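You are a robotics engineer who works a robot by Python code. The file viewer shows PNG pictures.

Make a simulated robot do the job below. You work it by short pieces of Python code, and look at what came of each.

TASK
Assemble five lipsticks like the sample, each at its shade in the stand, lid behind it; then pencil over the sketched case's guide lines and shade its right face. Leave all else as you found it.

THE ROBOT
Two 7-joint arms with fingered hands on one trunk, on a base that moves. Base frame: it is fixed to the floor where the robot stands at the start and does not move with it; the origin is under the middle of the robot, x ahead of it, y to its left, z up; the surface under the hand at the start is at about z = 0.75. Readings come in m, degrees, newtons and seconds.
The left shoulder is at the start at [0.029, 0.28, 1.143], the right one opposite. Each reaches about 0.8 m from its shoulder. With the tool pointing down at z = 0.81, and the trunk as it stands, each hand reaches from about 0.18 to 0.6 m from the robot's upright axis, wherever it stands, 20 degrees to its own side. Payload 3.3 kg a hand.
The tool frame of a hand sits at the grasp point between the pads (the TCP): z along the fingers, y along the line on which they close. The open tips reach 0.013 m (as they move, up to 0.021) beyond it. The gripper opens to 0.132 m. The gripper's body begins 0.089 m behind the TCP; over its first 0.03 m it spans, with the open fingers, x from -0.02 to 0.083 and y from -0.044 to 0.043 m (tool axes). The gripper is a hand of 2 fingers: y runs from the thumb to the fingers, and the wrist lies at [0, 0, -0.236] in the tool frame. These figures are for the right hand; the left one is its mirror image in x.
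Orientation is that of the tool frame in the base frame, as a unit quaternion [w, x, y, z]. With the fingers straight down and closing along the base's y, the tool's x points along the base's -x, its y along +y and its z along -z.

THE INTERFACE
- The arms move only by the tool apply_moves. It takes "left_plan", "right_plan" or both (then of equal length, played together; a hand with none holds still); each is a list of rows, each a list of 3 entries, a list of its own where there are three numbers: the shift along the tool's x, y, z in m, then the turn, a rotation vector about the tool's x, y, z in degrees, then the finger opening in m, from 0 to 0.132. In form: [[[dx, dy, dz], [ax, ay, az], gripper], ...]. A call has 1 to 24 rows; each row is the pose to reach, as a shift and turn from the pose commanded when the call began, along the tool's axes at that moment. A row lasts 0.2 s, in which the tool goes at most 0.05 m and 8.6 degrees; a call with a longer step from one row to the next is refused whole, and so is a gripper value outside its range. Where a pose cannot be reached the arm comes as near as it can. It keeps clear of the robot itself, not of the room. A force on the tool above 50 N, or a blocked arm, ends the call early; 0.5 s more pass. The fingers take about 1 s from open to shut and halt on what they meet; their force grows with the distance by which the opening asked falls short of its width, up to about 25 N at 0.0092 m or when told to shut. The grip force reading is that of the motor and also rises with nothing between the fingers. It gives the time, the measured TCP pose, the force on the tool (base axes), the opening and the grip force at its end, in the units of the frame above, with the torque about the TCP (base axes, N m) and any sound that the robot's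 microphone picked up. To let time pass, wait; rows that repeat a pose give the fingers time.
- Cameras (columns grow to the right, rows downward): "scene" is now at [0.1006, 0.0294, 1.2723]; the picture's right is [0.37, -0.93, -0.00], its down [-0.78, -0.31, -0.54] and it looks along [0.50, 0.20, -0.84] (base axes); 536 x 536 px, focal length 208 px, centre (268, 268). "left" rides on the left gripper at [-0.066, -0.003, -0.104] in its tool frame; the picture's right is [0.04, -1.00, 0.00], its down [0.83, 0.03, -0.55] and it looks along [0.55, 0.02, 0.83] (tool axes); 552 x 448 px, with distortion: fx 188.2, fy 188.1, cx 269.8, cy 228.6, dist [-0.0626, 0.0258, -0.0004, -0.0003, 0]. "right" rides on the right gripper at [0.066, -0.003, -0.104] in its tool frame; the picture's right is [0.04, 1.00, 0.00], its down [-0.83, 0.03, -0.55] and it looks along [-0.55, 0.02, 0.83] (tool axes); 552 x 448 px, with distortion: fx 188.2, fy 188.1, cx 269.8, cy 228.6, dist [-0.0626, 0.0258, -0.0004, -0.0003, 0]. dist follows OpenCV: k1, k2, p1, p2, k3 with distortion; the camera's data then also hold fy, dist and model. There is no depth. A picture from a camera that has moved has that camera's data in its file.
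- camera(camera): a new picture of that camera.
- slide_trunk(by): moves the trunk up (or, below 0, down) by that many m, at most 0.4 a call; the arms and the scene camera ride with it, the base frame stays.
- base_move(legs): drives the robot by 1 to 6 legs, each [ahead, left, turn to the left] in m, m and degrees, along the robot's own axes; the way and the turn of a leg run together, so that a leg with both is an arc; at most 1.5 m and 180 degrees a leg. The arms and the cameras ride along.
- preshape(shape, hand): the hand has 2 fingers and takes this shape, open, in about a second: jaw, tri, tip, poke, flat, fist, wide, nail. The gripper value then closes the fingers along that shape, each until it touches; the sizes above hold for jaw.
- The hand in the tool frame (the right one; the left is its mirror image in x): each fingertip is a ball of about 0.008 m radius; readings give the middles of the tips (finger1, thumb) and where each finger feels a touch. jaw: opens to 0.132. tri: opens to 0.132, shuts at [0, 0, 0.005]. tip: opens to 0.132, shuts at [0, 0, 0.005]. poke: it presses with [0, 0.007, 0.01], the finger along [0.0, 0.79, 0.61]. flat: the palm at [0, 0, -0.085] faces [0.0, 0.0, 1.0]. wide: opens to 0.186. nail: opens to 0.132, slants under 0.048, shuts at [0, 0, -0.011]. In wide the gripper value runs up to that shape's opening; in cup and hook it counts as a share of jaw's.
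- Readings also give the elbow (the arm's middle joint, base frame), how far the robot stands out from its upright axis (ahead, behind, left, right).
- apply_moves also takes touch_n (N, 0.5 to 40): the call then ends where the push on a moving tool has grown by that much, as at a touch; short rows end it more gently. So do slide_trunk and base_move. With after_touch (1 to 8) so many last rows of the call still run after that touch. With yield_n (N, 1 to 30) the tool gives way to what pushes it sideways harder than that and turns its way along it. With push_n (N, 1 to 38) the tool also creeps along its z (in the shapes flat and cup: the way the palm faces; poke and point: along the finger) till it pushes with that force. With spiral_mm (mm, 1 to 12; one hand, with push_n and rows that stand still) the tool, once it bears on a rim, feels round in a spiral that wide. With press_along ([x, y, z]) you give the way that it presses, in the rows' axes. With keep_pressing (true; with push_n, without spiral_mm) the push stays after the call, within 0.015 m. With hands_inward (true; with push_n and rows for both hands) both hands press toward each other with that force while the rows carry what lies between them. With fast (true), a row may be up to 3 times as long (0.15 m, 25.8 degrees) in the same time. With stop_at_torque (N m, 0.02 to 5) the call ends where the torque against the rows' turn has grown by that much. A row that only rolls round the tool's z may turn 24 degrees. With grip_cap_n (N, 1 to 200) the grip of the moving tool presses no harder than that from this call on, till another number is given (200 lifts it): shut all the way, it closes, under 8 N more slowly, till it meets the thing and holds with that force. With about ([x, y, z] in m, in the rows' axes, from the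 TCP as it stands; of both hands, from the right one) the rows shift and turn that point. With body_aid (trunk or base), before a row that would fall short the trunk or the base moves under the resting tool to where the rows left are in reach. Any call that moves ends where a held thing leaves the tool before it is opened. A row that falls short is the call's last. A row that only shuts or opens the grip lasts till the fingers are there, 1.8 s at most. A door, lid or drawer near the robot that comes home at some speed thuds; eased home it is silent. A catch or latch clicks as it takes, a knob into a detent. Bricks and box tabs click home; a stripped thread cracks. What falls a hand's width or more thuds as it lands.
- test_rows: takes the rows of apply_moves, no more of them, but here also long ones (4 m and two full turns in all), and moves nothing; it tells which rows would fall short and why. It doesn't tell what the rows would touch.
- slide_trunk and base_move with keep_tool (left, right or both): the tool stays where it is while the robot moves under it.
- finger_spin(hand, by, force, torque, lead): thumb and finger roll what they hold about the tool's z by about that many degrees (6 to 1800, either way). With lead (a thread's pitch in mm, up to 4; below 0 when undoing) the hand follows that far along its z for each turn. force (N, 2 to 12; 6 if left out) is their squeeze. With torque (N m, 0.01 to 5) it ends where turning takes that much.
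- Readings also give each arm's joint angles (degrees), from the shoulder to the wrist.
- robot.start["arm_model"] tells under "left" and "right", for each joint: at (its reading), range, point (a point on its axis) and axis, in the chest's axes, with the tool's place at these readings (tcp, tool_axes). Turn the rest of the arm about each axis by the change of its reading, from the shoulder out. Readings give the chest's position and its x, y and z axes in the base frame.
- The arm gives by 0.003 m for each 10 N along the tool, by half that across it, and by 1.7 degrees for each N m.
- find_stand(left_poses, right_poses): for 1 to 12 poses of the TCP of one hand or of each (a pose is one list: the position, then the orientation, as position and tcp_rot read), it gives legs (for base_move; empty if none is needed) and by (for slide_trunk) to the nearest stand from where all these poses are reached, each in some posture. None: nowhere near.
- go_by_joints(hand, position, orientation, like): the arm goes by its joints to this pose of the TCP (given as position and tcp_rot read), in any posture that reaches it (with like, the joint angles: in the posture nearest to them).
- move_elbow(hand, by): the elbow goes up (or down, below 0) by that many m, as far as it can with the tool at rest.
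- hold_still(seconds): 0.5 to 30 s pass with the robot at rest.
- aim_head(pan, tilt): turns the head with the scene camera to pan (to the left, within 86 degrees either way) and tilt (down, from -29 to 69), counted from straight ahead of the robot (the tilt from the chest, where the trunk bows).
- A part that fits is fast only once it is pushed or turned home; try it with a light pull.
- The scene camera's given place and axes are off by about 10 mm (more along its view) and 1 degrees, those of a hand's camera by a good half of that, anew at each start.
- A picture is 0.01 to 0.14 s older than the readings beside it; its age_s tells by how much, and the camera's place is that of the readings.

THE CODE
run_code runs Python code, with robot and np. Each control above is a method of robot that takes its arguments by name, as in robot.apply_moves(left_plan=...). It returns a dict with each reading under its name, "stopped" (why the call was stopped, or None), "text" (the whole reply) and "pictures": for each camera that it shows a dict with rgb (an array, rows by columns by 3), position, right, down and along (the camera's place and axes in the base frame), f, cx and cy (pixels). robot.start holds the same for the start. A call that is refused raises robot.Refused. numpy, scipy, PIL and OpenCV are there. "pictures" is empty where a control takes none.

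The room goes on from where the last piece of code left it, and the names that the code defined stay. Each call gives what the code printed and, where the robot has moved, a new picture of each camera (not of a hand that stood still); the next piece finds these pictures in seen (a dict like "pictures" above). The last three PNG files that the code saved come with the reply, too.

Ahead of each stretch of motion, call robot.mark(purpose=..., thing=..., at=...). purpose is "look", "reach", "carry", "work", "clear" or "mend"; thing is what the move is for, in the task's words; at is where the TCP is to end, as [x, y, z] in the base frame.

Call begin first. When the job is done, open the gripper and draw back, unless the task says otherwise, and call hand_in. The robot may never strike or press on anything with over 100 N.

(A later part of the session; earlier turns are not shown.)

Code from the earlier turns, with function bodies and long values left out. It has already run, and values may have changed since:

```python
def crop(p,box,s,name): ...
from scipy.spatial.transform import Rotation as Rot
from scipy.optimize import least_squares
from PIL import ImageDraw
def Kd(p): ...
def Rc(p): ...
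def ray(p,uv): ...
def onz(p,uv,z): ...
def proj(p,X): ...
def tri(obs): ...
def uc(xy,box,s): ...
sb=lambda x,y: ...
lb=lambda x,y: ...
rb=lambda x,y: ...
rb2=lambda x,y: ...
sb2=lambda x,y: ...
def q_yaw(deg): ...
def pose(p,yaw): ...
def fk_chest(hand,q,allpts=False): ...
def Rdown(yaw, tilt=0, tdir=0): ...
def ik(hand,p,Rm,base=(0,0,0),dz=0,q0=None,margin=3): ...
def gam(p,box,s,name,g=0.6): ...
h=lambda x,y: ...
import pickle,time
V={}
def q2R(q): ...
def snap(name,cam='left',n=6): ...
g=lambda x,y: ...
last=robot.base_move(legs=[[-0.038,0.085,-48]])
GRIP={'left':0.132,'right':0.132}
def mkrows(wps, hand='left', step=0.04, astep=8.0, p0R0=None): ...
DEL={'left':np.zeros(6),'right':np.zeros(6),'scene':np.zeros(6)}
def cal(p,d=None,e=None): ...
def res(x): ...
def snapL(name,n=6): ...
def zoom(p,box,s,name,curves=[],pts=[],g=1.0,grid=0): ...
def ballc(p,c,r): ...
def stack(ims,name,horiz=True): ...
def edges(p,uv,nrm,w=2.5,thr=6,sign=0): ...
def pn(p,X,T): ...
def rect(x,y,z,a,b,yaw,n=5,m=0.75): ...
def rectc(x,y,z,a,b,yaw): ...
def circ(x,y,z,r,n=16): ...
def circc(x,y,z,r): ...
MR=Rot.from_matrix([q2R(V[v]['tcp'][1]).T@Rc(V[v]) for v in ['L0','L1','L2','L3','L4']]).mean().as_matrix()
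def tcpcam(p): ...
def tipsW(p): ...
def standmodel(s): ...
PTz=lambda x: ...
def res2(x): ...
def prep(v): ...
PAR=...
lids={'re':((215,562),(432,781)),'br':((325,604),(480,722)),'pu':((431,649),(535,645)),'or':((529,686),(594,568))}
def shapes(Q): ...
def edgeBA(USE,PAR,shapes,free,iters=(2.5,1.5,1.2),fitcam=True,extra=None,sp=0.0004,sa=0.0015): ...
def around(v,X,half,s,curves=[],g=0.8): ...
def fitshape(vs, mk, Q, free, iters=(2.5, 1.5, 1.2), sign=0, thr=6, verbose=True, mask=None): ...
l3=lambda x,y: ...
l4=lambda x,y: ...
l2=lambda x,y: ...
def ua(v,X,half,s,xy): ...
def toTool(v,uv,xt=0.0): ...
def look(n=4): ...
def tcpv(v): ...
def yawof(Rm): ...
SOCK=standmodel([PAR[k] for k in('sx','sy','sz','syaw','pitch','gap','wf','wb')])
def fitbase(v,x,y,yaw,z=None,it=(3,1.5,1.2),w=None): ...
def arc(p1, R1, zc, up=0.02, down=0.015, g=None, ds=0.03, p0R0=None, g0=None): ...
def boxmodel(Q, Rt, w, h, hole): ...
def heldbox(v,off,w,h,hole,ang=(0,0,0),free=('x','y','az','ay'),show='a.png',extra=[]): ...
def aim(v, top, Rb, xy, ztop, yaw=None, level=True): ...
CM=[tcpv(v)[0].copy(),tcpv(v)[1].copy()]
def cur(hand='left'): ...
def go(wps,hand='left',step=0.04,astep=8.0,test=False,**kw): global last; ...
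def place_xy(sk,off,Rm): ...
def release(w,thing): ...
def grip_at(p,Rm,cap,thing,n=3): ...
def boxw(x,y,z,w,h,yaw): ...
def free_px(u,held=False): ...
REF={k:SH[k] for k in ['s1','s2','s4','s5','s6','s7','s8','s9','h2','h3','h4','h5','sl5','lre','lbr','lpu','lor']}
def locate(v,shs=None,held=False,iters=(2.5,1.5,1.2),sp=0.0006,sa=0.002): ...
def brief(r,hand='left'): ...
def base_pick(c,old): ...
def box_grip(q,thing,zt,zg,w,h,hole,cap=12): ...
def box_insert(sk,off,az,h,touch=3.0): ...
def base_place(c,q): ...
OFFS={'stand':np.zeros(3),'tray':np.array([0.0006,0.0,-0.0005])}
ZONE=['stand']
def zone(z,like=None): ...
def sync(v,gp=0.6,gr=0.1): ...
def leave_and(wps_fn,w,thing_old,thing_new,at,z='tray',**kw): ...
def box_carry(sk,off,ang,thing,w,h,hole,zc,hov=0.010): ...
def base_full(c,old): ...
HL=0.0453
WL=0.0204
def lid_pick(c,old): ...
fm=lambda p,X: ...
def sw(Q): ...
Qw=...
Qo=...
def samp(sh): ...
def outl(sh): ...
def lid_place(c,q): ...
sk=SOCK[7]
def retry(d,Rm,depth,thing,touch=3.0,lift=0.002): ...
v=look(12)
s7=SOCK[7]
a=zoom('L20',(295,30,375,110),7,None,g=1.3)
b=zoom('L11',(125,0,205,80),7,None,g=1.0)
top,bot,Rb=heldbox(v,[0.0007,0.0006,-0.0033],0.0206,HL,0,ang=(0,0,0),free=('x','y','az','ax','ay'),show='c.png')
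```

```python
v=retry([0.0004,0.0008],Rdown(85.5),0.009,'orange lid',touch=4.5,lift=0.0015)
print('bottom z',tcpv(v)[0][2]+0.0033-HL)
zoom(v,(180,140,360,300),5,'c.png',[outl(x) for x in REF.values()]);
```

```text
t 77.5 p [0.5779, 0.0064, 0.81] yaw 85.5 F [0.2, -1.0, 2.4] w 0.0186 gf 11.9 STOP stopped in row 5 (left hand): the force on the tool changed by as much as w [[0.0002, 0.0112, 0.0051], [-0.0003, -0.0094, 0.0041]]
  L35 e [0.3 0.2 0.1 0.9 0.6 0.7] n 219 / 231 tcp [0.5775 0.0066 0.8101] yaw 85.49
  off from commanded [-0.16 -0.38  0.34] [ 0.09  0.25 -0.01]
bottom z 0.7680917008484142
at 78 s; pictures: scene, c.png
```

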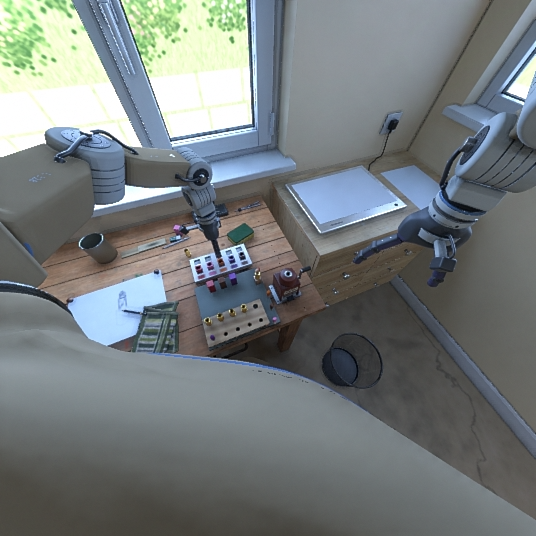

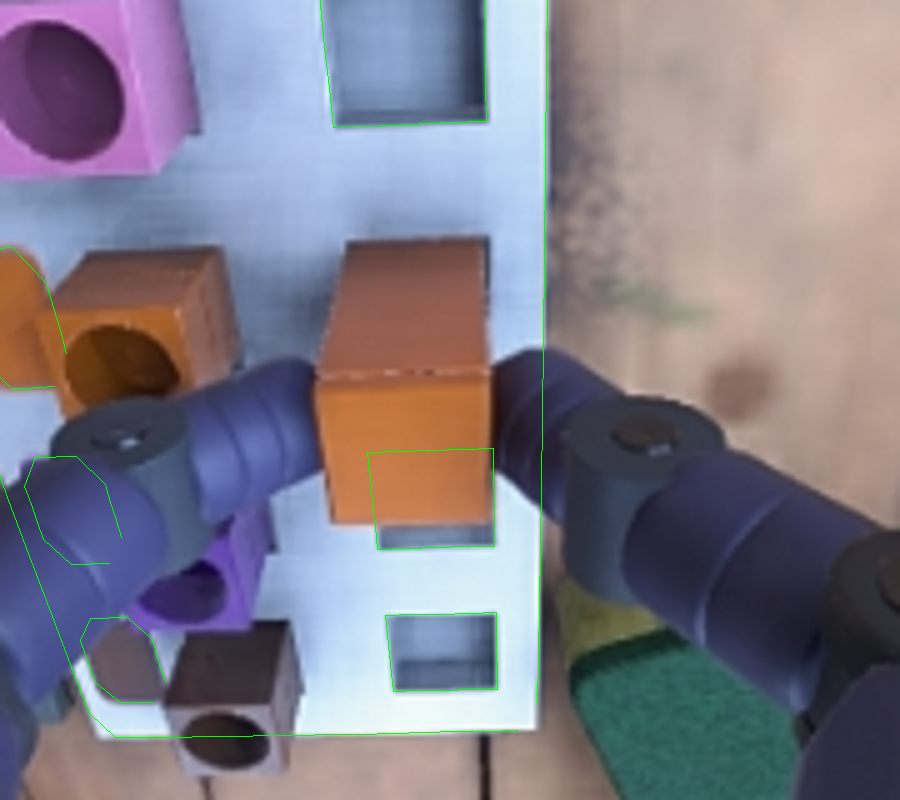

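```python
def go(wps,hand='left',step=0.04,astep=8.0,test=False,**kw):
    global last
    p0,R0=cur(hand);rows=mkrows(wps,hand,step,astep)
    if test: print(len(rows),robot.test_rows(**{hand+'_plan':rows})['text'].split('\n')[:3]);return
    last=robot.apply_moves(**{hand+'_plan':rows},**kw);GRIP[hand]=rows[-1][2];brief(last,hand)
    if hand=='left':
        Pp=np.array([p0]+[p0+R0@np.array(r[0]) for r in rows]);Rs=[R0]+[R0@Rot.from_rotvec(np.radians(r[1])).as_matrix() for r in rows]
        CM[0],CM[1]=Pp[-1],Rs[-1]
        if last['stopped'] or 'push_n' in kw:
            import re
            mm=re.search(r'row (\d+)',last['stopped'] or '');k=int(mm.group(1)) if mm else len(rows)
            m=np.array(last['left_position']);best=None
            for i in range(max(0,k-3),min(k,len(rows))):
                d=Pp[i+1]-Pp[i];t=np.clip((m-Pp[i])@d/max(d@d,1e-12),0,1);x=Pp[i]+t*d
                if best is None or np.linalg.norm(x-m)<=best[0]: best=(np.linalg.norm(x-m),x,i)
            CM[0],CM[1]=best[1],Rs[best[2]+1]
            if best[0]>0.002 or 'push_n' in kw: CM[0]=np.r_[CM[0][:2],m[2]] if np.linalg.norm(m[:2]-CM[0][:2])<0.002 else m
    return last
OFFS['stand']-=0.7*np.array([-0.00016,-0.00038,0]);CM[0]=np.array([0.5780,0.0077,0.8098])
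def retry(d,Rm,depth,thing,touch=3.0,lift=0.004):
    p=CM[0]+np.r_[d,0]
    robot.mark(purpose='mend',thing=thing,at=(p-[0,0,depth]).tolist())
    go([(p+[0,0,lift],Rm,None),(p+[0,0,lift],Rm,None),(p-[0,0,depth+0.004],Rm,None,4)],touch_n=touch)
    v=look();locate(v,held=True);sync(v,0.7);return v
v=retry([0.0004,-0.0004],Rdown(85.4),0.009,'orange lid',touch=4.0)
print('bottom z',tcpv(v)[0][2]+0.0033-HL)
zoom(v,(180,140,360,300),5,'c.png',[outl(x) for x in REF.values()]);
```

```text
t 79.0 p [0.5785, 0.007, 0.8087] yaw 85.5 F [-0.5, 0.0, 1.3] w 0.0186 gf 12.4 STOP stopped in row 5 (left hand): the force on the tool changed by as much as w [[0.0005, 0.0101, 0.0053], [-0.0002, -0.0101, 0.0037]]
  L36 e [0.7 0.1 1.3 1.3 0.5 3.2] n 220 / 229 tcp [0.5785 0.0069 0.81  ] yaw 85.46
  off from commanded [ 0.05 -0.38  1.3 ] [0.07 0.28 0.06]
bottom z 0.7680023397006546
at 79 s; pictures: scene, c.png
```

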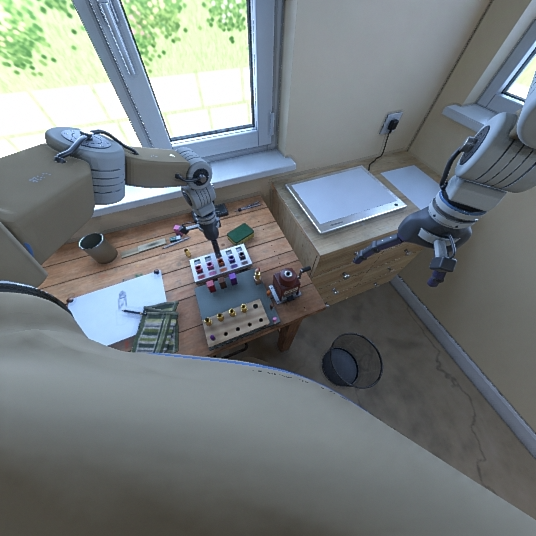

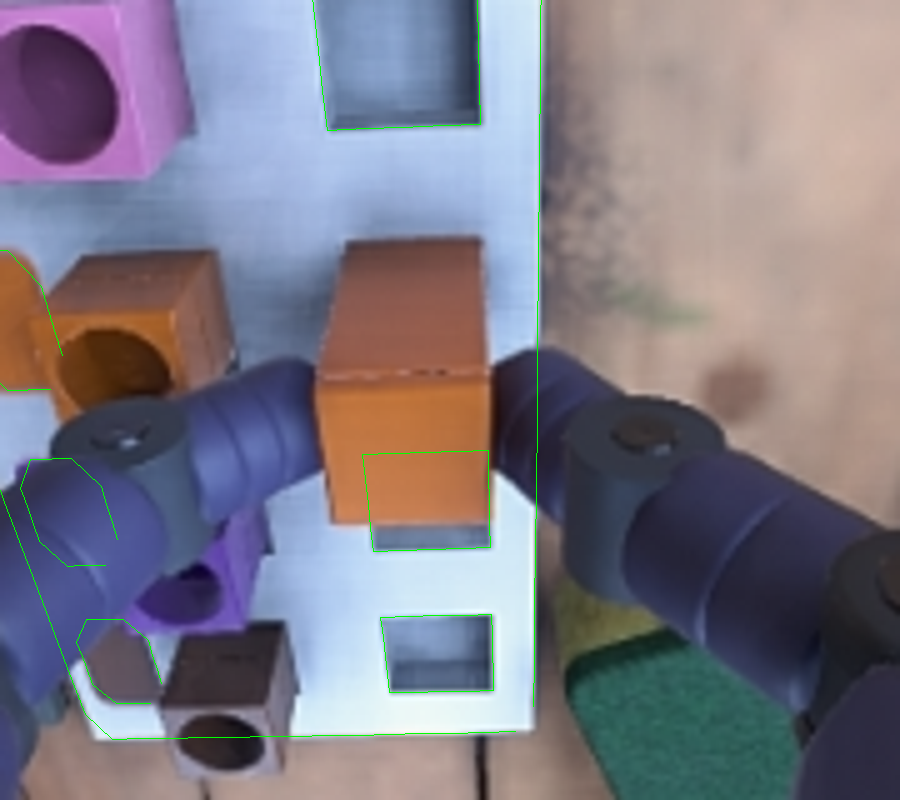

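```python
ims=[]
for vv,sk_ in [('L31',7),('L32',7),('L34',7),('L35',7),('L36',7),('L9',3),('L15',0),('L14',0),('L16',0)]:
    im=zoom(vv,(242,178,284,206),9,None,g=0.9);d=ImageDraw.Draw(im)
    for x,y in proj(cal(vv),rectc(*SOCK[sk_])[[0,5,10,15]]): 
        x=(x-242+.5)*9;y=(y-178+.5)*9;d.ellipse([x-1.5,y-1.5,x+1.5,y+1.5],fill=(0,255,0))
    d.text((3,3),vv+' %.4f'%tcpv(vv)[0][2],fill=(0,0,0));ims.append(im)
stack([stack(ims[i:i+3],'a.png') for i in (0,3,6)],'a.png',False);
```

```text
at 79 s; pictures: a.png
```

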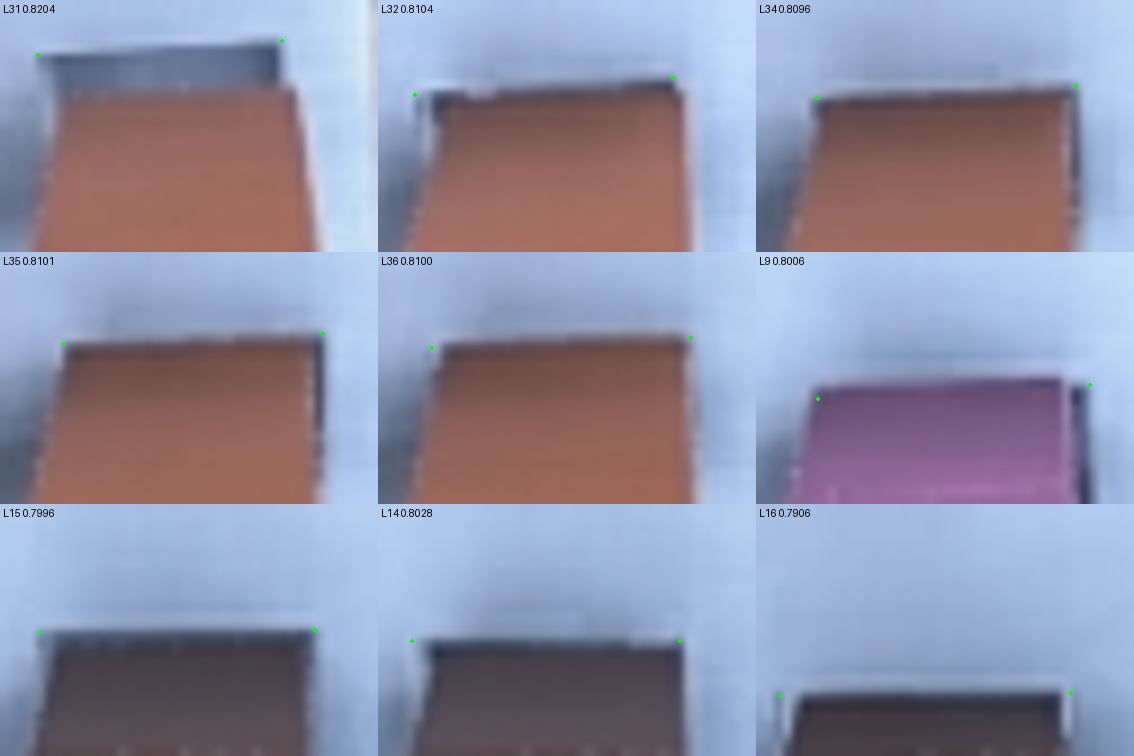

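```python
PAR.update(mx=0.3745,my=0.0225,mz=0.757,mu=0.2185,mw=0.2285,myaw=-4.6,ox=Qo['x'],oy=Qo['y'],ou=Qo['u'],ow=Qo['w'],wdx=Qw['dx'],wu=Qw['u'],ww=Qw['w'])
print(onz(cal('L25'),[(394,44),(201,54)],0.757),onz(cal('L2'),[l2(648,368),l2(1018,765),l2(354,792)],0.757))
def matedges(Q):
    X,T=rect(Q['mx'],Q['my'],Q['mz'],Q['mu'],Q['mw'],Q['myaw'],12,0.95);k=np.r_[0:12,12:18,36:48];return X[k],T[k]
zoom('L25',(0,0,552,400),2,'a.png',[rectc(PAR['mx'],PAR['my'],PAR['mz'],PAR['mu'],PAR['mw'],PAR['myaw'])])
zoom('L6',(100,110,400,260),4,'b.png',g=0.8);
```

```text
[[0.4914 0.1281 0.757 ]
 [0.3669 0.1388 0.757 ]] [[ 0.473  -0.0998  0.757 ]
 [ 0.2558 -0.0815  0.757 ]
 [ 0.4902  0.1268  0.757 ]]
at 79 s; pictures: a.png, b.png
```

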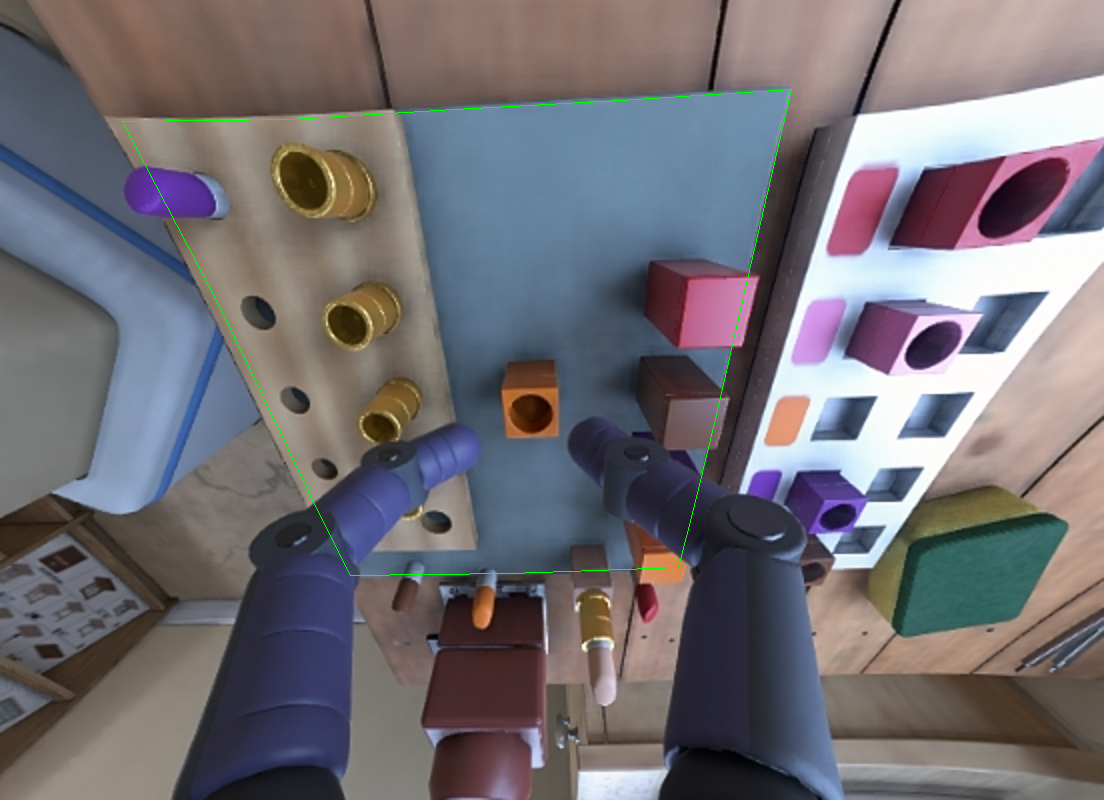

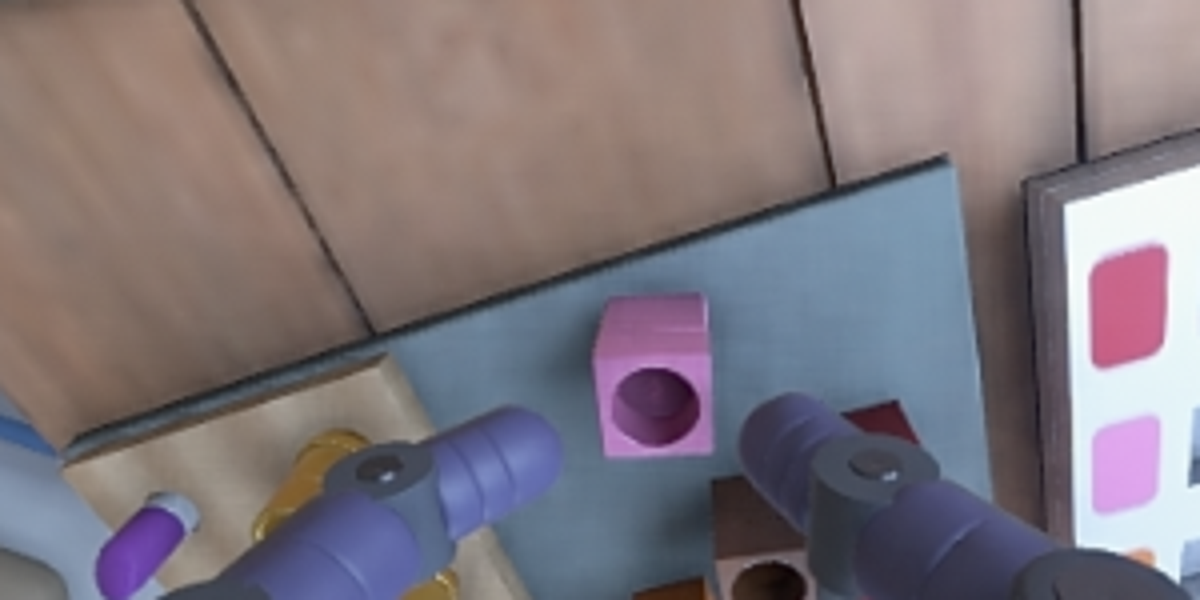

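```python
def shapes2(Q):
    o=shapes(Q);c_,s_=np.cos(np.radians(Q['syaw'])),np.sin(np.radians(Q['syaw']))
    for i in range(5): o['w%d'%i]=rect(Q['sx']+c_*Q['wdx']-s_*(i-2)*Q['pitch'],Q['sy']+s_*Q['wdx']+c_*(i-2)*Q['pitch'],Q['sz'],Q['wu'],Q['ww'],Q['syaw'],3,0.5)
    o['so']=rect(Q['ox'],Q['oy'],Q['sz'],Q['ou'],Q['ow'],Q['syaw'],10,0.92);o['mat']=matedges(Q)
    return o
W5=['w%d'%i for i in range(5)];H=['h2','h3','h4','h5','sl5'];BK=['s%d'%i for i in range(5,10)];L4_=['l'+c for c in lids]
bq=lambda cs:sum([['bq'+c,'bc'+c] for c in cs],[])
U2={'L0':bq(['pi','or','re','pu'])+L4_+['h2','h3','sl5'],
'L1':['s%d'%i for i in range(5)]+W5+bq(['pi','or','re','pu'])+L4_+H+['mat'],
'L2':['s%d'%i for i in range(10)]+W5+['so','mat']+bq(['pi','or','re','pu'])+L4_+H,
'L3':['s%d'%i for i in range(10)]+W5+['so','mat']+bq(['pi','or','re','pu'])+L4_+H[1:],
'L4':['s%d'%i for i in range(10)]+W5+['so','mat']+bq(['pi','or'])+L4_+H,
'L5':['s%d'%i for i in range(10)]+W5+['so']+bq(['pi','or','re','pu'])+L4_+H,
'L6':['s%d'%i for i in range(10)]+W5+['so']+bq(['pi','or','re'])+L4_+H,
'L8':['s%d'%i for i in range(10)]+W5+['so','lre'],
'L11':['s4','s2','s1']+W5+bq(['re','pu'])+L4_+H+['mat'],
'L13':['s1','s2','s5','s6','s7']+W5[:3]+['so','lor','lpu'],
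'L17':['s1','s2','s6','s7']+W5[:4]+bq(['or','re','pu'])+L4_+H+['so'],
'L21':['s2','s7']+W5+bq(['or','re'])+L4_+H+['so'],
'L25':['s2','s7','s8']+W5+bq(['or'])+L4_+H+['so','mat'],
'L23':BK+W5+['so'],'L27':BK+W5+['so'],'L29':BK+W5+['so']+L4_+H,'L31':BK+['so','lre','lbr','lpu']}
def edgeBA2(USE,PAR,shapes,free,iters,extra=None,sp=0.0005,sa=0.0012):
    vs=list(USE);E={v:np.array(V[v].get('e',np.zeros(6))) for v in vs}
    from scipy.sparse import lil_matrix
    for w in iters:
        sh=shapes(PAR);D={}
        for v in vs:
            p=cal(v,None,E[v]);XT=[samp(sh[k]) for k in USE[v]];X=np.vstack([a for a,b in XT]);T=np.vstack([b for a,b in XT])
            u,n=pn(p,X,T);e,ok=edges(p,u,n,w);cc=(X-p['position'])@Rc(p);ok&=(cc[:,2]>0.03)&(np.abs(cc[:,0])<1.6*cc[:,2])&(np.abs(cc[:,1])<1.4*cc[:,2])
            if int(v[1:])>=5: ok&=free_px(u,V[v]['w']<0.024)
            D[v]=(e,n,ok)
        def f(x):
            Q=dict(PAR);Q.update(zip(free,x[6+6*len(vs):]));sh=shapes(Q);SM={k:samp(sh[k])[0] for k in sh};out=[]
            for i,v in enumerate(vs):
                p=cal(v,x[:6],x[6+6*i:12+6*i]);e,n,ok=D[v]
                r_=(((proj(p,np.vstack([SM[k] for k in USE[v]])[ok])-e[ok])*n[ok]).sum(1))/0.3
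                out.append(np.sign(r_)*np.sqrt(np.log1p(r_*r_))*0.5)
            ee=x[6:6+6*len(vs)].reshape(-1,6)
            return np.r_[np.concatenate(out),(ee[:,:3]/sp).ravel(),(ee[:,3:]/sa).ravel(),(x[:6]-DEL['left'])/0.003,extra(Q,x[:6]) if extra else []]
        x0=np.r_[DEL['left'],np.concatenate([E[v] for v in vs]),[PAR[k] for k in free]]
        sc=np.r_[np.full(6+6*len(vs),0.001),[1 if ('yaw' in k or k[:2] in('ba','la')) else 0.001 for k in free]]
        s=least_squares(f,x0,x_scale=sc,max_nfev=8)
        DEL['left']=s.x[:6].copy()
        for i,v in enumerate(vs): E[v]=s.x[6+6*i:12+6*i].copy()
        PAR.update(zip(free,s.x[6+6*len(vs):]))
        print('w',w,'cost',round(s.cost,1),'n',sum(D[v][2].sum() for v in vs),'del',s.x[:6]*1000)
    for v in vs: V[v]['e']=E[v]
    return s
PAR0=dict(PAR);DEL0=DEL['left'].copy();t0=time.time()
free=[k for k in PAR if k not in('bxbr','bybr','babr','mx','mu','myaw')]+['mx','myaw']
vert=lambda d:(MR@d[:3])[2]
s=edgeBA2(U2,PAR,shapes2,free,(1.8,1.2),extra=lambda Q,d:[(vert(d)-vert(DEL0))/0.0002]);print(time.time()-t0)
print({k:(round(float(PAR[k]),4),round(float(PAR[k]-PAR0[k])*(1 if ('yaw' in k or k[:2] in('ba','la')) else 1000),2)) for k in free})
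for v in U2: print(v,(V[v]['e']*1000).round(2))
```

```text
w 1.8 cost 295.9 n 5370 del [ 5.0481 -1.0146  4.4732  1.1296 -1.0178  3.4445]
w 1.2 cost 256.5 n 5387 del [ 5.0417 -0.9852  4.4928  1.2417 -1.0015  3.5854]
13.605941772460938
{'sx': (0.5356, -0.06), 'sy': (0.0094, -0.76), 'sz': (0.7705, -0.27), 'syaw': (-4.719, -0.06), 'pitch': (0.04, 0.07), 'gap': (0.042, 0.09), 'wf': (0.0225, 0.1), 'wb': (0.0225, 0.05), 'zb': (0.7904, -0.62), 'wbase': (0.0209, -0.06), 'rb': (0.0082, 0.13), 'zr': (0.7674, -0.84), 'rh': (0.0065, 0.18), 'rs5': (0.0085, 0.1), 'zl': (0.8035, -0.32), 'wl': (0.0204, -0.12), 'bxpi': (0.4232, -0.13), 'bypi': (0.1158, -0.49), 'bapi': (-19.5531, 0.03), 'bxor': (0.3967, -0.43), 'byor': (0.0388, -0.62), 'baor': (-4.6511, 0.35), 'bxre': (0.3935, -0.5), 'byre': (0.0009, -0.65), 'bare': (-4.8488, 0.48), 'bxpu': (0.3904, -0.59), 'bypu': (-0.037, -0.74), 'bapu': (-4.4881, -0.31), 'h2x': (0.2931, -0.59), 'h2y': (0.0854, -0.53), 'h3x': (0.2899, -0.73), 'h3y': (0.0476, -0.56), 'h4x': (0.2868, -0.86), 'h4y': (0.0098, -0.54), 'h5x': (0.2837, -0.93), 'h5y': (-0.028, -0.63), 'sl5x': (0.3333, -0.68), 'sl5y': (-0.0321, -0.8), 'lxre': (0.4576, 0.47), 'lyre': (0.0719, -0.46), 'lare': (-4.4978, -0.65), 'lxbr': (0.4545, 0.63), 'lybr': (0.0341, -0.59), 'labr': (-4.7887, -1.11), 'lxpu': (0.4514, -0.33), 'lypu': (-0.0038, -0.58), 'lapu': (-4.6086, -0.02), 'lxor': (0.4483, -0.35), 'lyor': (-0.0416, -0.65), 'laor': (-4.3865, -0.21), 'my': (0.0225, 0.03), 'mz': (0.7581, 1.08), 'mw': (0.2289, 0.38), 'ox': (0.5476, 0.04), 'oy': (0.0083, -0.76), 'ou': (0.0998, 0.1), 'ow': (0.2097, 0.21), 'wdx': (-0.026, -0.0), 'wu': (0.0153, 0.0), 'ww': (0.0253, -0.13), 'mx': (0.3738, -0.72), 'myaw': (-4.6795, -0.08)}
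L0 [-0.09  0.19 -0.32  0.55 -0.06 -0.24]
L1 [-0.13  0.11  0.18  0.22  0.18 -0.91]
L2 [-0.12 -0.26  0.55 -0.41 -0.3   0.62]
L3 [ 0.04  0.29 -0.06  0.33  0.48 -0.99]
L4 [-0.47 -0.6  -0.01 -0.91  0.25 -1.65]
L5 [ 0.7  -0.16 -0.3  -0.08 -0.52  0.28]
L6 [-0.21 -0.03  0.09  0.15 -0.07 -0.01]
L8 [-0.47  0.13  0.55 -0.29  0.3   0.12]
L11 [ 0.11 -0.15 -0.63  0.67 -0.29  0.6 ]
L13 [-0.08  0.29 -0.55  0.12 -0.35 -0.37]
L17 [-0.09  0.1   1.19 -0.2  -0.02 -0.61]
L21 [ 0.33  0.71 -0.07  0.1  -0.92  0.93]
L25 [-0.13 -0.4  -0.27 -0.13  0.59  0.65]
L23 [ 0.05 -0.45 -0.56  0.19 -0.2   0.86]
L27 [-0.03 -0.22 -0.21 -0.   -0.02 -0.17]
L29 [ 0.48  0.47  0.17 -0.19 -1.45 -0.63]
L31 [ 0.12 -0.02  0.26  0.93  0.35  1.5 ]
at 79 s; pictures: none, as the robot has not moved
```

```python
SH=shapes2(PAR);SOCK=standmodel([PAR[k] for k in('sx','sy','sz','syaw','pitch','gap','wf','wb')]);YS=90+PAR['syaw']
REF={k:SH[k] for k in REF}
locate('L36',held=True);t=tcpv('L36')[0];dlt=t-np.array([0.5785,0.0069,0.8100]);print(dlt*1000)
CM[0]=CM[0]+dlt
v=retry([0.0,-0.0012],Rdown(85.3),0.009,'orange lid',touch=3.0)
print('z',tcpv(v)[0][2])
zoom(v,(180,140,360,300),5,'c.png',[outl(x) for x in REF.values()]);
```

```text
L36 e [ 0.2 -0.4  1.1 -0.2  0.2  2.6] n 195 / 203 tcp [0.578  0.0063 0.8098] yaw 85.43
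[-0.4804 -0.6274 -0.1506]
t 80.9 p [0.5782, 0.0051, 0.8014] yaw 85.5 F [-0.2, -0.1, 0.4] w 0.0186 gf 11.6 STOP stopped in row 6 (left hand): the force on the tool changed by as much as w [[0.0006, 0.0114, 0.0049], [0.0005, -0.0097, 0.0044]]
  L37 e [ 0.4 -0.2 -0.6  0.1  1.   1.6] n 183 / 198 tcp [0.5783 0.005  0.8006] yaw 85.47
  off from commanded [ 0.33 -0.17 -0.78] [-0.08  0.17  0.17]
z 0.8006224797729838
at 81 s; pictures: scene, left, c.png
```

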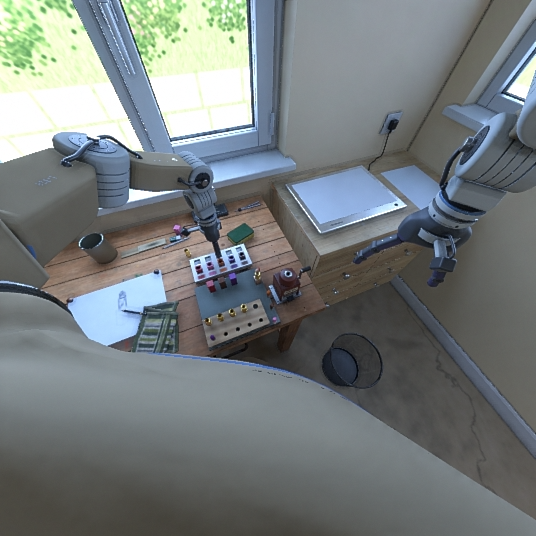

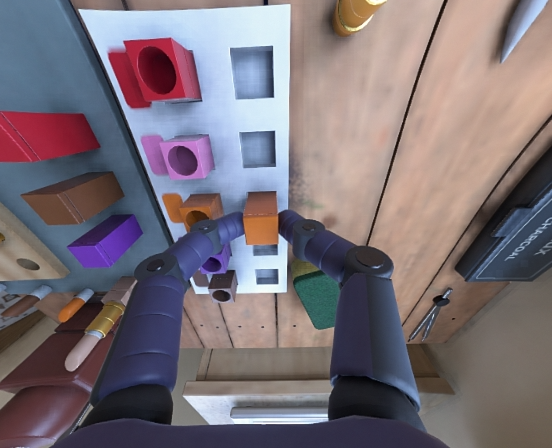

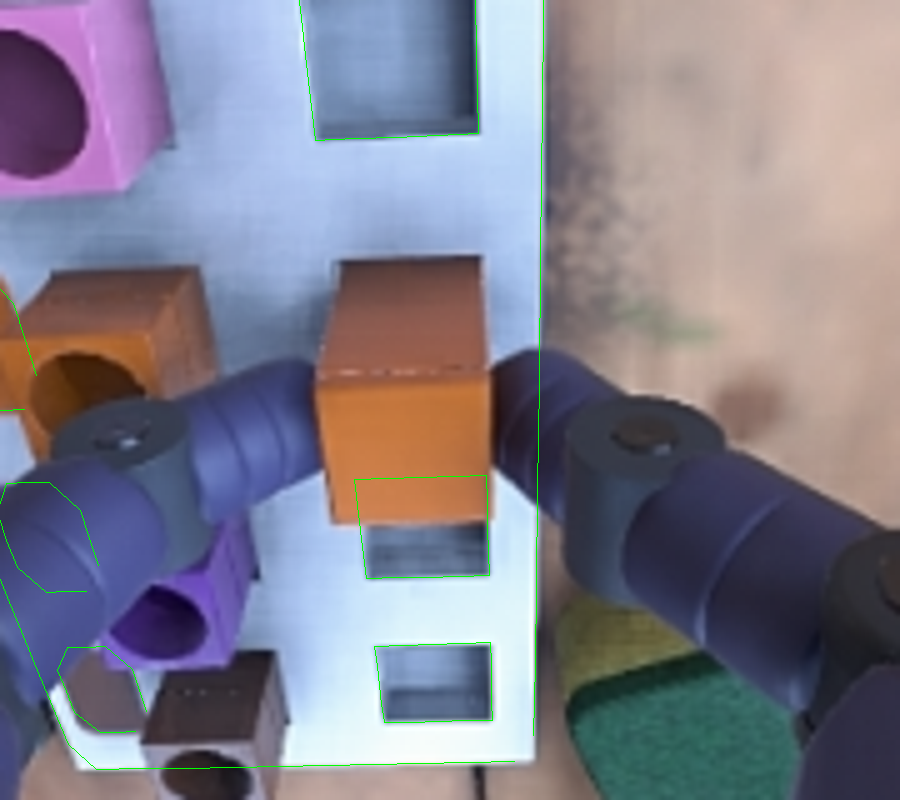

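```python
import io,contextlib
def quiet(f,*a,**k):
    with contextlib.redirect_stdout(io.StringIO()): return f(*a,**k)
cases=[('L7','L8','L9',3,0,'b'),('L7','L8','L10',3,1,'b'),('L12','L14','L15',0,0,'b'),('L12','L14','L16',0,1,'b'),('L18','L19','L20',1,1,'b'),('L22','L23','L24',4,1,'b'),('L26','L27','L28',2,1,'b'),('L30','L31','L32',7,0,'l'),('L30','L31','L34',7,0,'l'),('L30','L31','L35',7,0,'l'),('L30','L31','L36',7,0,'l'),('L30','L31','L37',7,1,'l')]
RS=[SH[k] for k in BK+W5+['so','lre','lbr','lpu']+H]
for g_,h_,e_,si,okk,kind in cases:
    for vv in (g_,h_,e_): quiet(locate,vv,RS,True)
    zt=PAR['zb'] if kind=='b' else PAR['zl'];zo=tcpv(g_)[0][2]-zt;out=[]
    for ze in (0.758,0.7607):
        top,bot,Rb=quiet(heldbox,h_,[0.0005,0.0007,zo],0.0206,zt-ze,0.0081 if kind=='b' else 0,free=('x','y','az','ay','ax'),show=None)
        t,Rt=tcpv(h_);ob=Rt.T@(bot-t);ot=Rt.T@(top-t);t2,R2=tcpv(e_)
        out.append(((t2+R2@ob)[:2]-SOCK[si][:2])*1000)
    print(e_,'in ' if okk else 'MISS','dz %.1f'%((t2[2]-tcpv(g_)[0][2])*1000),'bottom err',out[0].round(2),out[1].round(2),'top err',(((t2+R2@ot)[:2]-SOCK[si][:2])*1000).round(2))
```

```text
L9 MISS dz 11.1 bottom err [-1.33  1.12] [-1.43  0.54] top err [-0.92  1.37]
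L10 in  dz 1.2 bottom err [ 0.2  -0.35] [ 0.09 -0.92] top err [ 0.4  -0.01]
L15 MISS dz 9.8 bottom err [-0.04 -0.86] [ 0.05 -2.05] top err [-0.1  -1.45]
L16 in  dz 0.9 bottom err [0.37 0.62] [ 0.46 -0.57] top err [ 0.31 -0.01]
L20 in  dz 1.4 bottom err [-0.84 -0.21] [-0.31  1.06] top err [-0.97  0.24]
L24 in  dz 0.7 bottom err [ 0.25 -0.81] [ 0.13 -1.05] top err [-0.5  -0.63]
L28 in  dz 1.4 bottom err [-0.59  0.35] [-0.78 -0.4 ] top err [-0.66  0.45]
L32 MISS dz 10.0 bottom err [ 0.67 -0.55] [0.95 0.57] top err [ 1.94 -0.97]
L34 MISS dz 9.2 bottom err [-1.31 -0.07] [-1.04  1.06] top err [ 0.03 -0.43]
L35 MISS dz 9.6 bottom err [-1.52 -0.38] [-1.26  0.75] top err [-0.11 -0.75]
L36 MISS dz 9.5 bottom err [-0.54 -0.08] [-0.28  1.05] top err [ 0.88 -0.43]
L37 in  dz 0.3 bottom err [-0.21 -1.35] [ 0.05 -0.22] top err [ 1.15 -1.66]
at 81 s; pictures: none, as the robot has not moved
```

```python
def zone(z,like=None): ZONE[0]='stand'
def lower_end(v,off,w,zb_tool,show='a.png',az0=0.0,extra=[]):
    # near bottom edge and the low ends of the side edges of a held box; zb_tool = depth of its underside below the TCP
    t,Rt=tcpv(v)
    def mk(Q):
        Rz=Rot.from_rotvec([0,0,np.radians(Q['az'])]).as_matrix();u=np.linspace(-.8,.8,12)
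        X=[np.c_[-w/2+0*u,u*w/2,0*u]];T=[np.tile([0,1.,0],(12,1))];zz=-np.linspace(0.003,0.012,5)
        for sy in(-1,1): X.append(np.c_[-w/2+0*zz,sy*w/2+0*zz,zz]);T.append(np.tile([0,0,1.],(5,1)))
        X=np.vstack(X)@Rz.T+[Q['x'],Q['y'],zb_tool];return [(X@Rt.T+t,np.vstack(T)@Rz.T@Rt.T)]
    Q=fitshape([v],mk,dict(x=off[0],y=off[1],az=az0),['x','y','az'],(1.8,1.2,1.0))
    if show: zoom(v,(220,160,310,260),9,show,extra,[proj(cal(v),mk(Q)[0][0])],g=0.85)
    return np.array([Q['x'],Q['y'],zb_tool]),Q['az']
def box_place(q,thing,si,ztop,w,h,hole,zc,dzrim):
    sk=SOCK[si];zg=ztop-0.002
    grip_at([q['x'],q['y'],zg],Rdown(90+q['a']),12,thing,n=4)
    v=look();locate(v,held=True);sync(v,0.7);t,Rt=tcpv(v);zgr=t[2]
    assert 0.013<last['left_gripper_width']<0.0215 and not last['stopped']
    top,bot,Rb=heldbox(v,Rt.T@(np.array([q['x'],q['y'],ztop])-t),w,h,hole,show='b.png');off=Rt.T@(top-t)
    Rm=Rdown(YS);pp=place_xy(sk,off-[0.0007,0,0],Rm);zh=zgr+dzrim+0.005
    robot.mark(purpose='carry',thing=thing,at=[pp[0],pp[1],zgr])
    go(arc(pp+[0,0,zh+0.011],Rm,zc,up=0.006,down=0.012)+[(pp+[0,0,zh],Rm,None,4)])
    v=look();locate(v,held=True);sync(v,0.85)
    ob,az=lower_end(v,off-[0.0007,0,0],w,zgr+dzrim-PAR['sz'],extra=[rectc(*sk)]);print('top off',off*1000,'lower end',ob*1000,az)
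    return dict(sk=sk,si=si,ob=ob,az=az,zgr=zgr,thing=thing,off=off)
def box_in(S_,touch=3.5,azg=0.5):
    sk=S_['sk'];Rm=Rdown(YS+azg*S_['az']);pp=np.array([sk[0],sk[1],0])-np.r_[(Rm@np.r_[S_['ob'][:2],0])[:2],0];z0=CM[0][2]
    print('correction',((pp[:2]-CM[0][:2])*1000).round(2))
    go([(pp+[0,0,z0-0.0005],Rm,None),(pp+[0,0,S_['zgr']-0.003],Rm,None,6)],touch_n=touch)
    v=look();locate(v,held=True);sync(v,0.7);t,Rt=tcpv(v);dz=t[2]-S_['zgr']
    print('dz %.1f'%(dz*1000),'err',(((t+Rt@S_['ob'])[:2]-sk[:2])*1000).round(2))
    zoom(v,(180,140,360,300),5,'c.png',[rectc(*sk)]);REF.pop('s%d'%S_['si'],None);return dz<0.003
q=lid_pick('pu','orange lid')
if q['moved']<0.0015:
    S_=box_place(q,'purple lid',6,PAR['zl'],WL,HL,0,0.862,0.0097)
```

```text
t 82.6 p [0.578, 0.0056, 0.8004] yaw 85.5 F [-0.5, 0.1, 0.4] w 0.0281 gf 0.0  
t 84.9 p [0.4528, -0.0041, 0.8313] yaw 85.5 F [0.0, -0.6, -0.5] w 0.0281 gf 0.0  
  L38 e [-0.2  0.1 -0.9  0.5  0.2  0.8] n 233 / 238 tcp [ 0.4524 -0.0036  0.8307] yaw 85.49
  off from commanded [ 1.02  0.11 -0.77] [-0.14  0.16  0.1 ]
{'x': 0.4511, 'y': -0.0034, 'a': -4.7177} n 20 med 0.12
moved 0.0004829879151554075
t 87.1 p [0.4512, -0.002, 0.8003] yaw 85.5 F [1.0, -0.4, 0.1] w 0.0174 gf 12.0  [[-0.0008, 0.0107, 0.0047], [-0.0003, -0.0108, 0.0052]]
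  L39 e [-0.5 -0.  -0.1 -0.3  0.3  0.5] n 183 / 193 tcp [ 0.4502 -0.0029  0.8005] yaw 85.48
  off from commanded [-0.83  0.48 -1.04] [-0.14  0.16  0.2 ]
{'x': 0.4499, 'y': -0.0035, 'az': -0.3611, 'ay': 0.439} n 33 med 0.11
top in tool [ 0.57  0.27 -3.03] bottom [ 0.4498 -0.0039  0.7582] yaw -4.15 axis [-0.0033 -0.01   -0.9999]
t 90.6 p [0.5738, -0.0342, 0.8152] yaw 85.5 F [-0.1, 0.3, 0.2] w 0.0173 gf 12.0  [[0.0002, 0.0109, 0.0049], [-0.0008, -0.0095, 0.0052]]
  L40 e [-0.1 -0.1  0.3 -1.   1.4  0.7] n 98 / 109 tcp [ 0.5739 -0.0347  0.8155] yaw 85.46
  off from commanded [-0.53 -0.58  0.39] [-0.07  0.25  0.18]
{'x': -0.0007, 'y': 0.0002, 'az': 1.8683} n 19 med 0.04
top off [ 0.5698  0.2736 -3.0333] lower end [-0.684   0.1757 39.6217] 1.8683339805801946
at 91 s; pictures: scene, left, b.png, a.png
```

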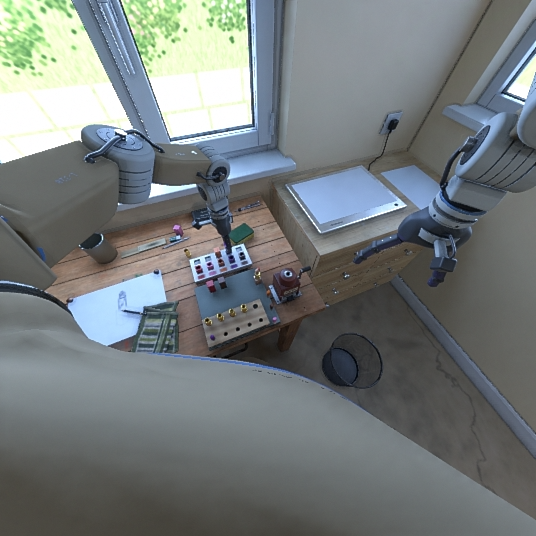

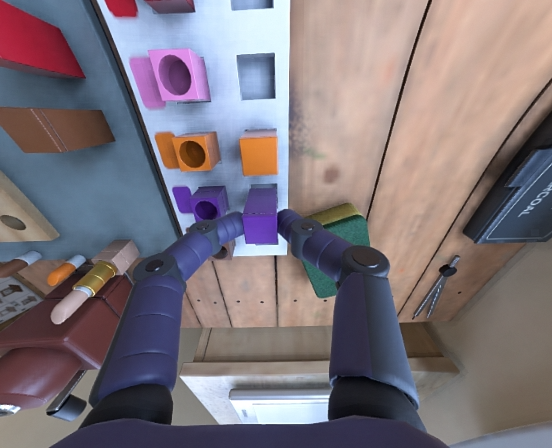

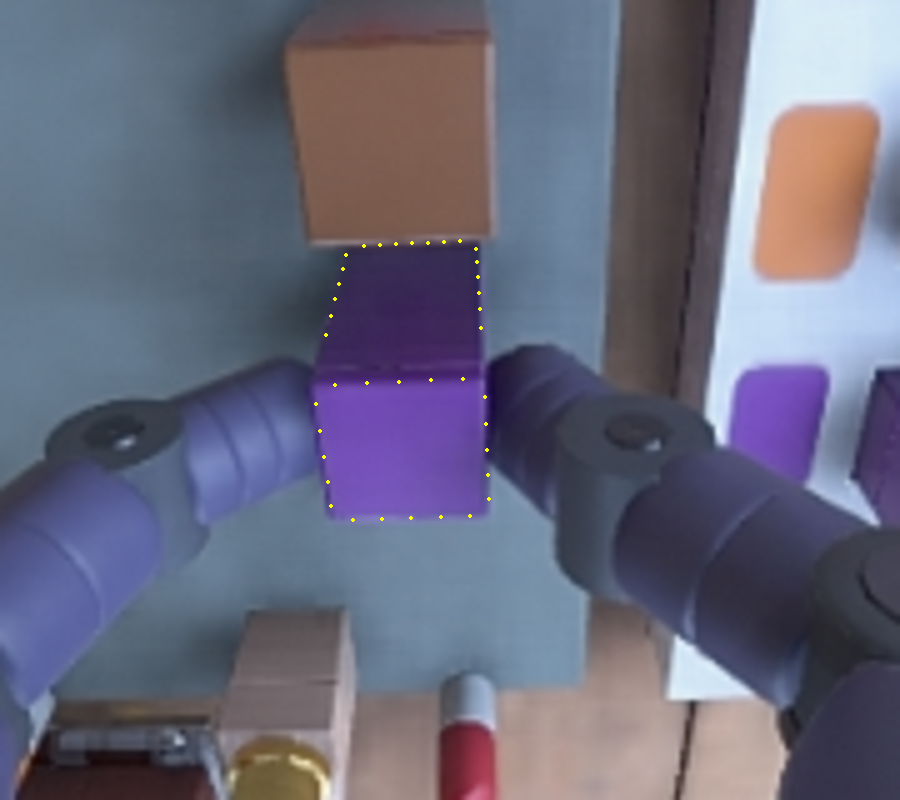

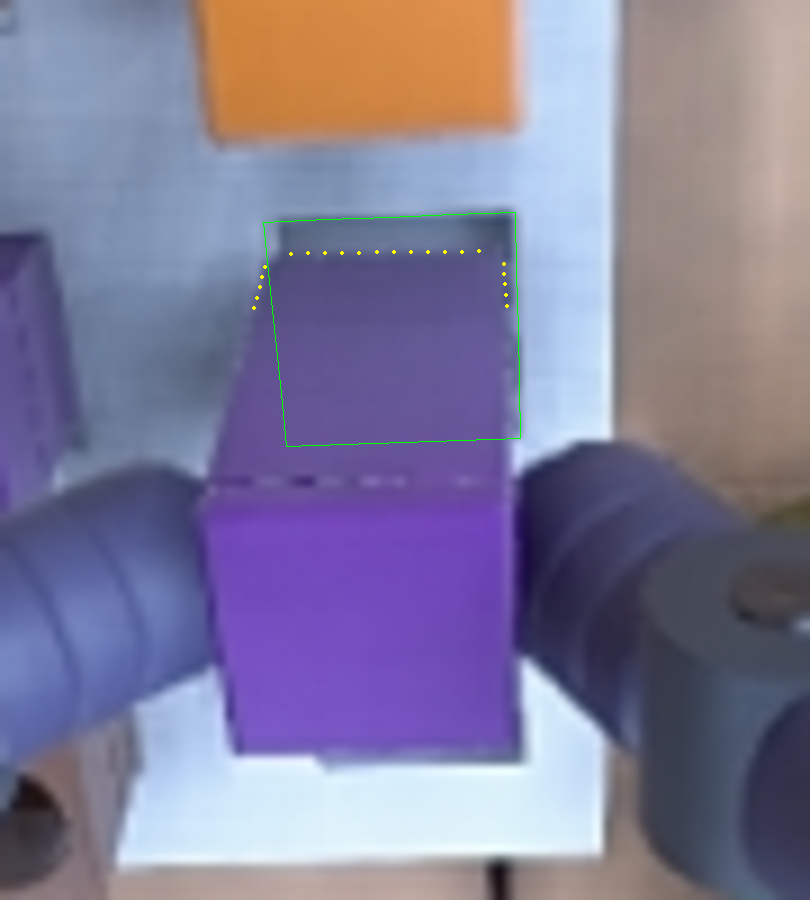

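```python
S_['ob'][0]=0.75*S_['ob'][0]+0.25*S_['off'][0]
ok=box_in(S_,azg=0.3)
if ok:
    q=lid_pick('br','purple lid')
    if q['moved']<0.0015: S_=box_place(q,'brown lid',5,PAR['zl'],WL,HL,0,0.862,0.0097)
```

```text
correction [0.34 0.26]
t 92.6 p [0.5743, -0.0335, 0.8026] yaw 85.5 F [0.0, -0.2, 0.3] w 0.0172 gf 11.7 STOP stopped in row 7 (left hand): the force on the tool changed by as much as w [[0.0008, 0.0115, 0.0037], [0.0004, -0.01, 0.0051]]
  L41 e [-0.6  0.4 -0.4  0.5  0.6  0.2] n 73 / 86 tcp [ 0.5736 -0.0336  0.8018] yaw 85.42
  off from commanded [-0.73  0.74 -0.84] [-0.1   0.18 -0.42]
dz 1.3 err [-0.85  0.67]
t 93.7 p [0.574, -0.0336, 0.8025] yaw 85.5 F [0.8, 0.5, 0.0] w 0.0279 gf 0.0  
t 96.1 p [0.4557, 0.0335, 0.8305] yaw 85.1 F [0.0, 0.4, 0.9] w 0.0288 gf 0.0  
  L42 e [0.4 0.9 1.3 1.  0.3 0.1] n 177 / 180 tcp [0.4557 0.0338 0.8309] yaw 84.97
  off from commanded [ 1.24 -0.34 -0.62] [-0.18 -0.01 -0.24]
{'x': 0.4541, 'y': 0.0343, 'a': -4.6281} n 20 med 0.17
moved 0.0004401972083965261
t 98.4 p [0.4547, 0.0355, 0.8013] yaw 85.5 F [0.1, 0.1, -0.8] w 0.0186 gf 12.1  [[-0.0001, 0.0121, 0.0038], [0.0001, -0.0094, 0.0038]]
  L43 e [-0.  -0.1  0.4 -0.  -1.1  0.5] n 170 / 176 tcp [0.4545 0.035  0.8012] yaw 85.52
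  off from commanded [ 0.34  0.65 -0.32] [ 0.32 -0.09  0.15]
{'x': 0.4536, 'y': 0.0336, 'az': 0.7869, 'ay': -0.5102} n 34 med 0.21
top in tool [ 1.4   0.73 -2.33] bottom [0.4537 0.0343 0.7582] yaw -5.27 axis [ 0.0023  0.0145 -0.9999]
t 101.7 p [0.5746, -0.0763, 0.8165] yaw 85.5 F [-0.4, -0.1, 0.4] w 0.0183 gf 11.6  [[0.0004, 0.0114, 0.0038], [0.0, -0.0092, 0.0036]]
  L44 e [-0.5  0.4 -0.4  0.8  0.7 -0.3] n 46 / 51 tcp [ 0.5731 -0.0767  0.8158] yaw 85.39
  off from commanded [ 1.44 -3.53 -0.09] [ 0.15 -0.09  0.11]
{'x': 0.0002, 'y': 0.0006, 'az': 0.9468} n 20 med 0.05
top off [ 1.4034  0.735  -2.3313] lower end [ 0.1827  0.6063 40.3349] 0.9468094155654702
at 102 s; pictures: scene, left, c.png, b.png, a.png
```

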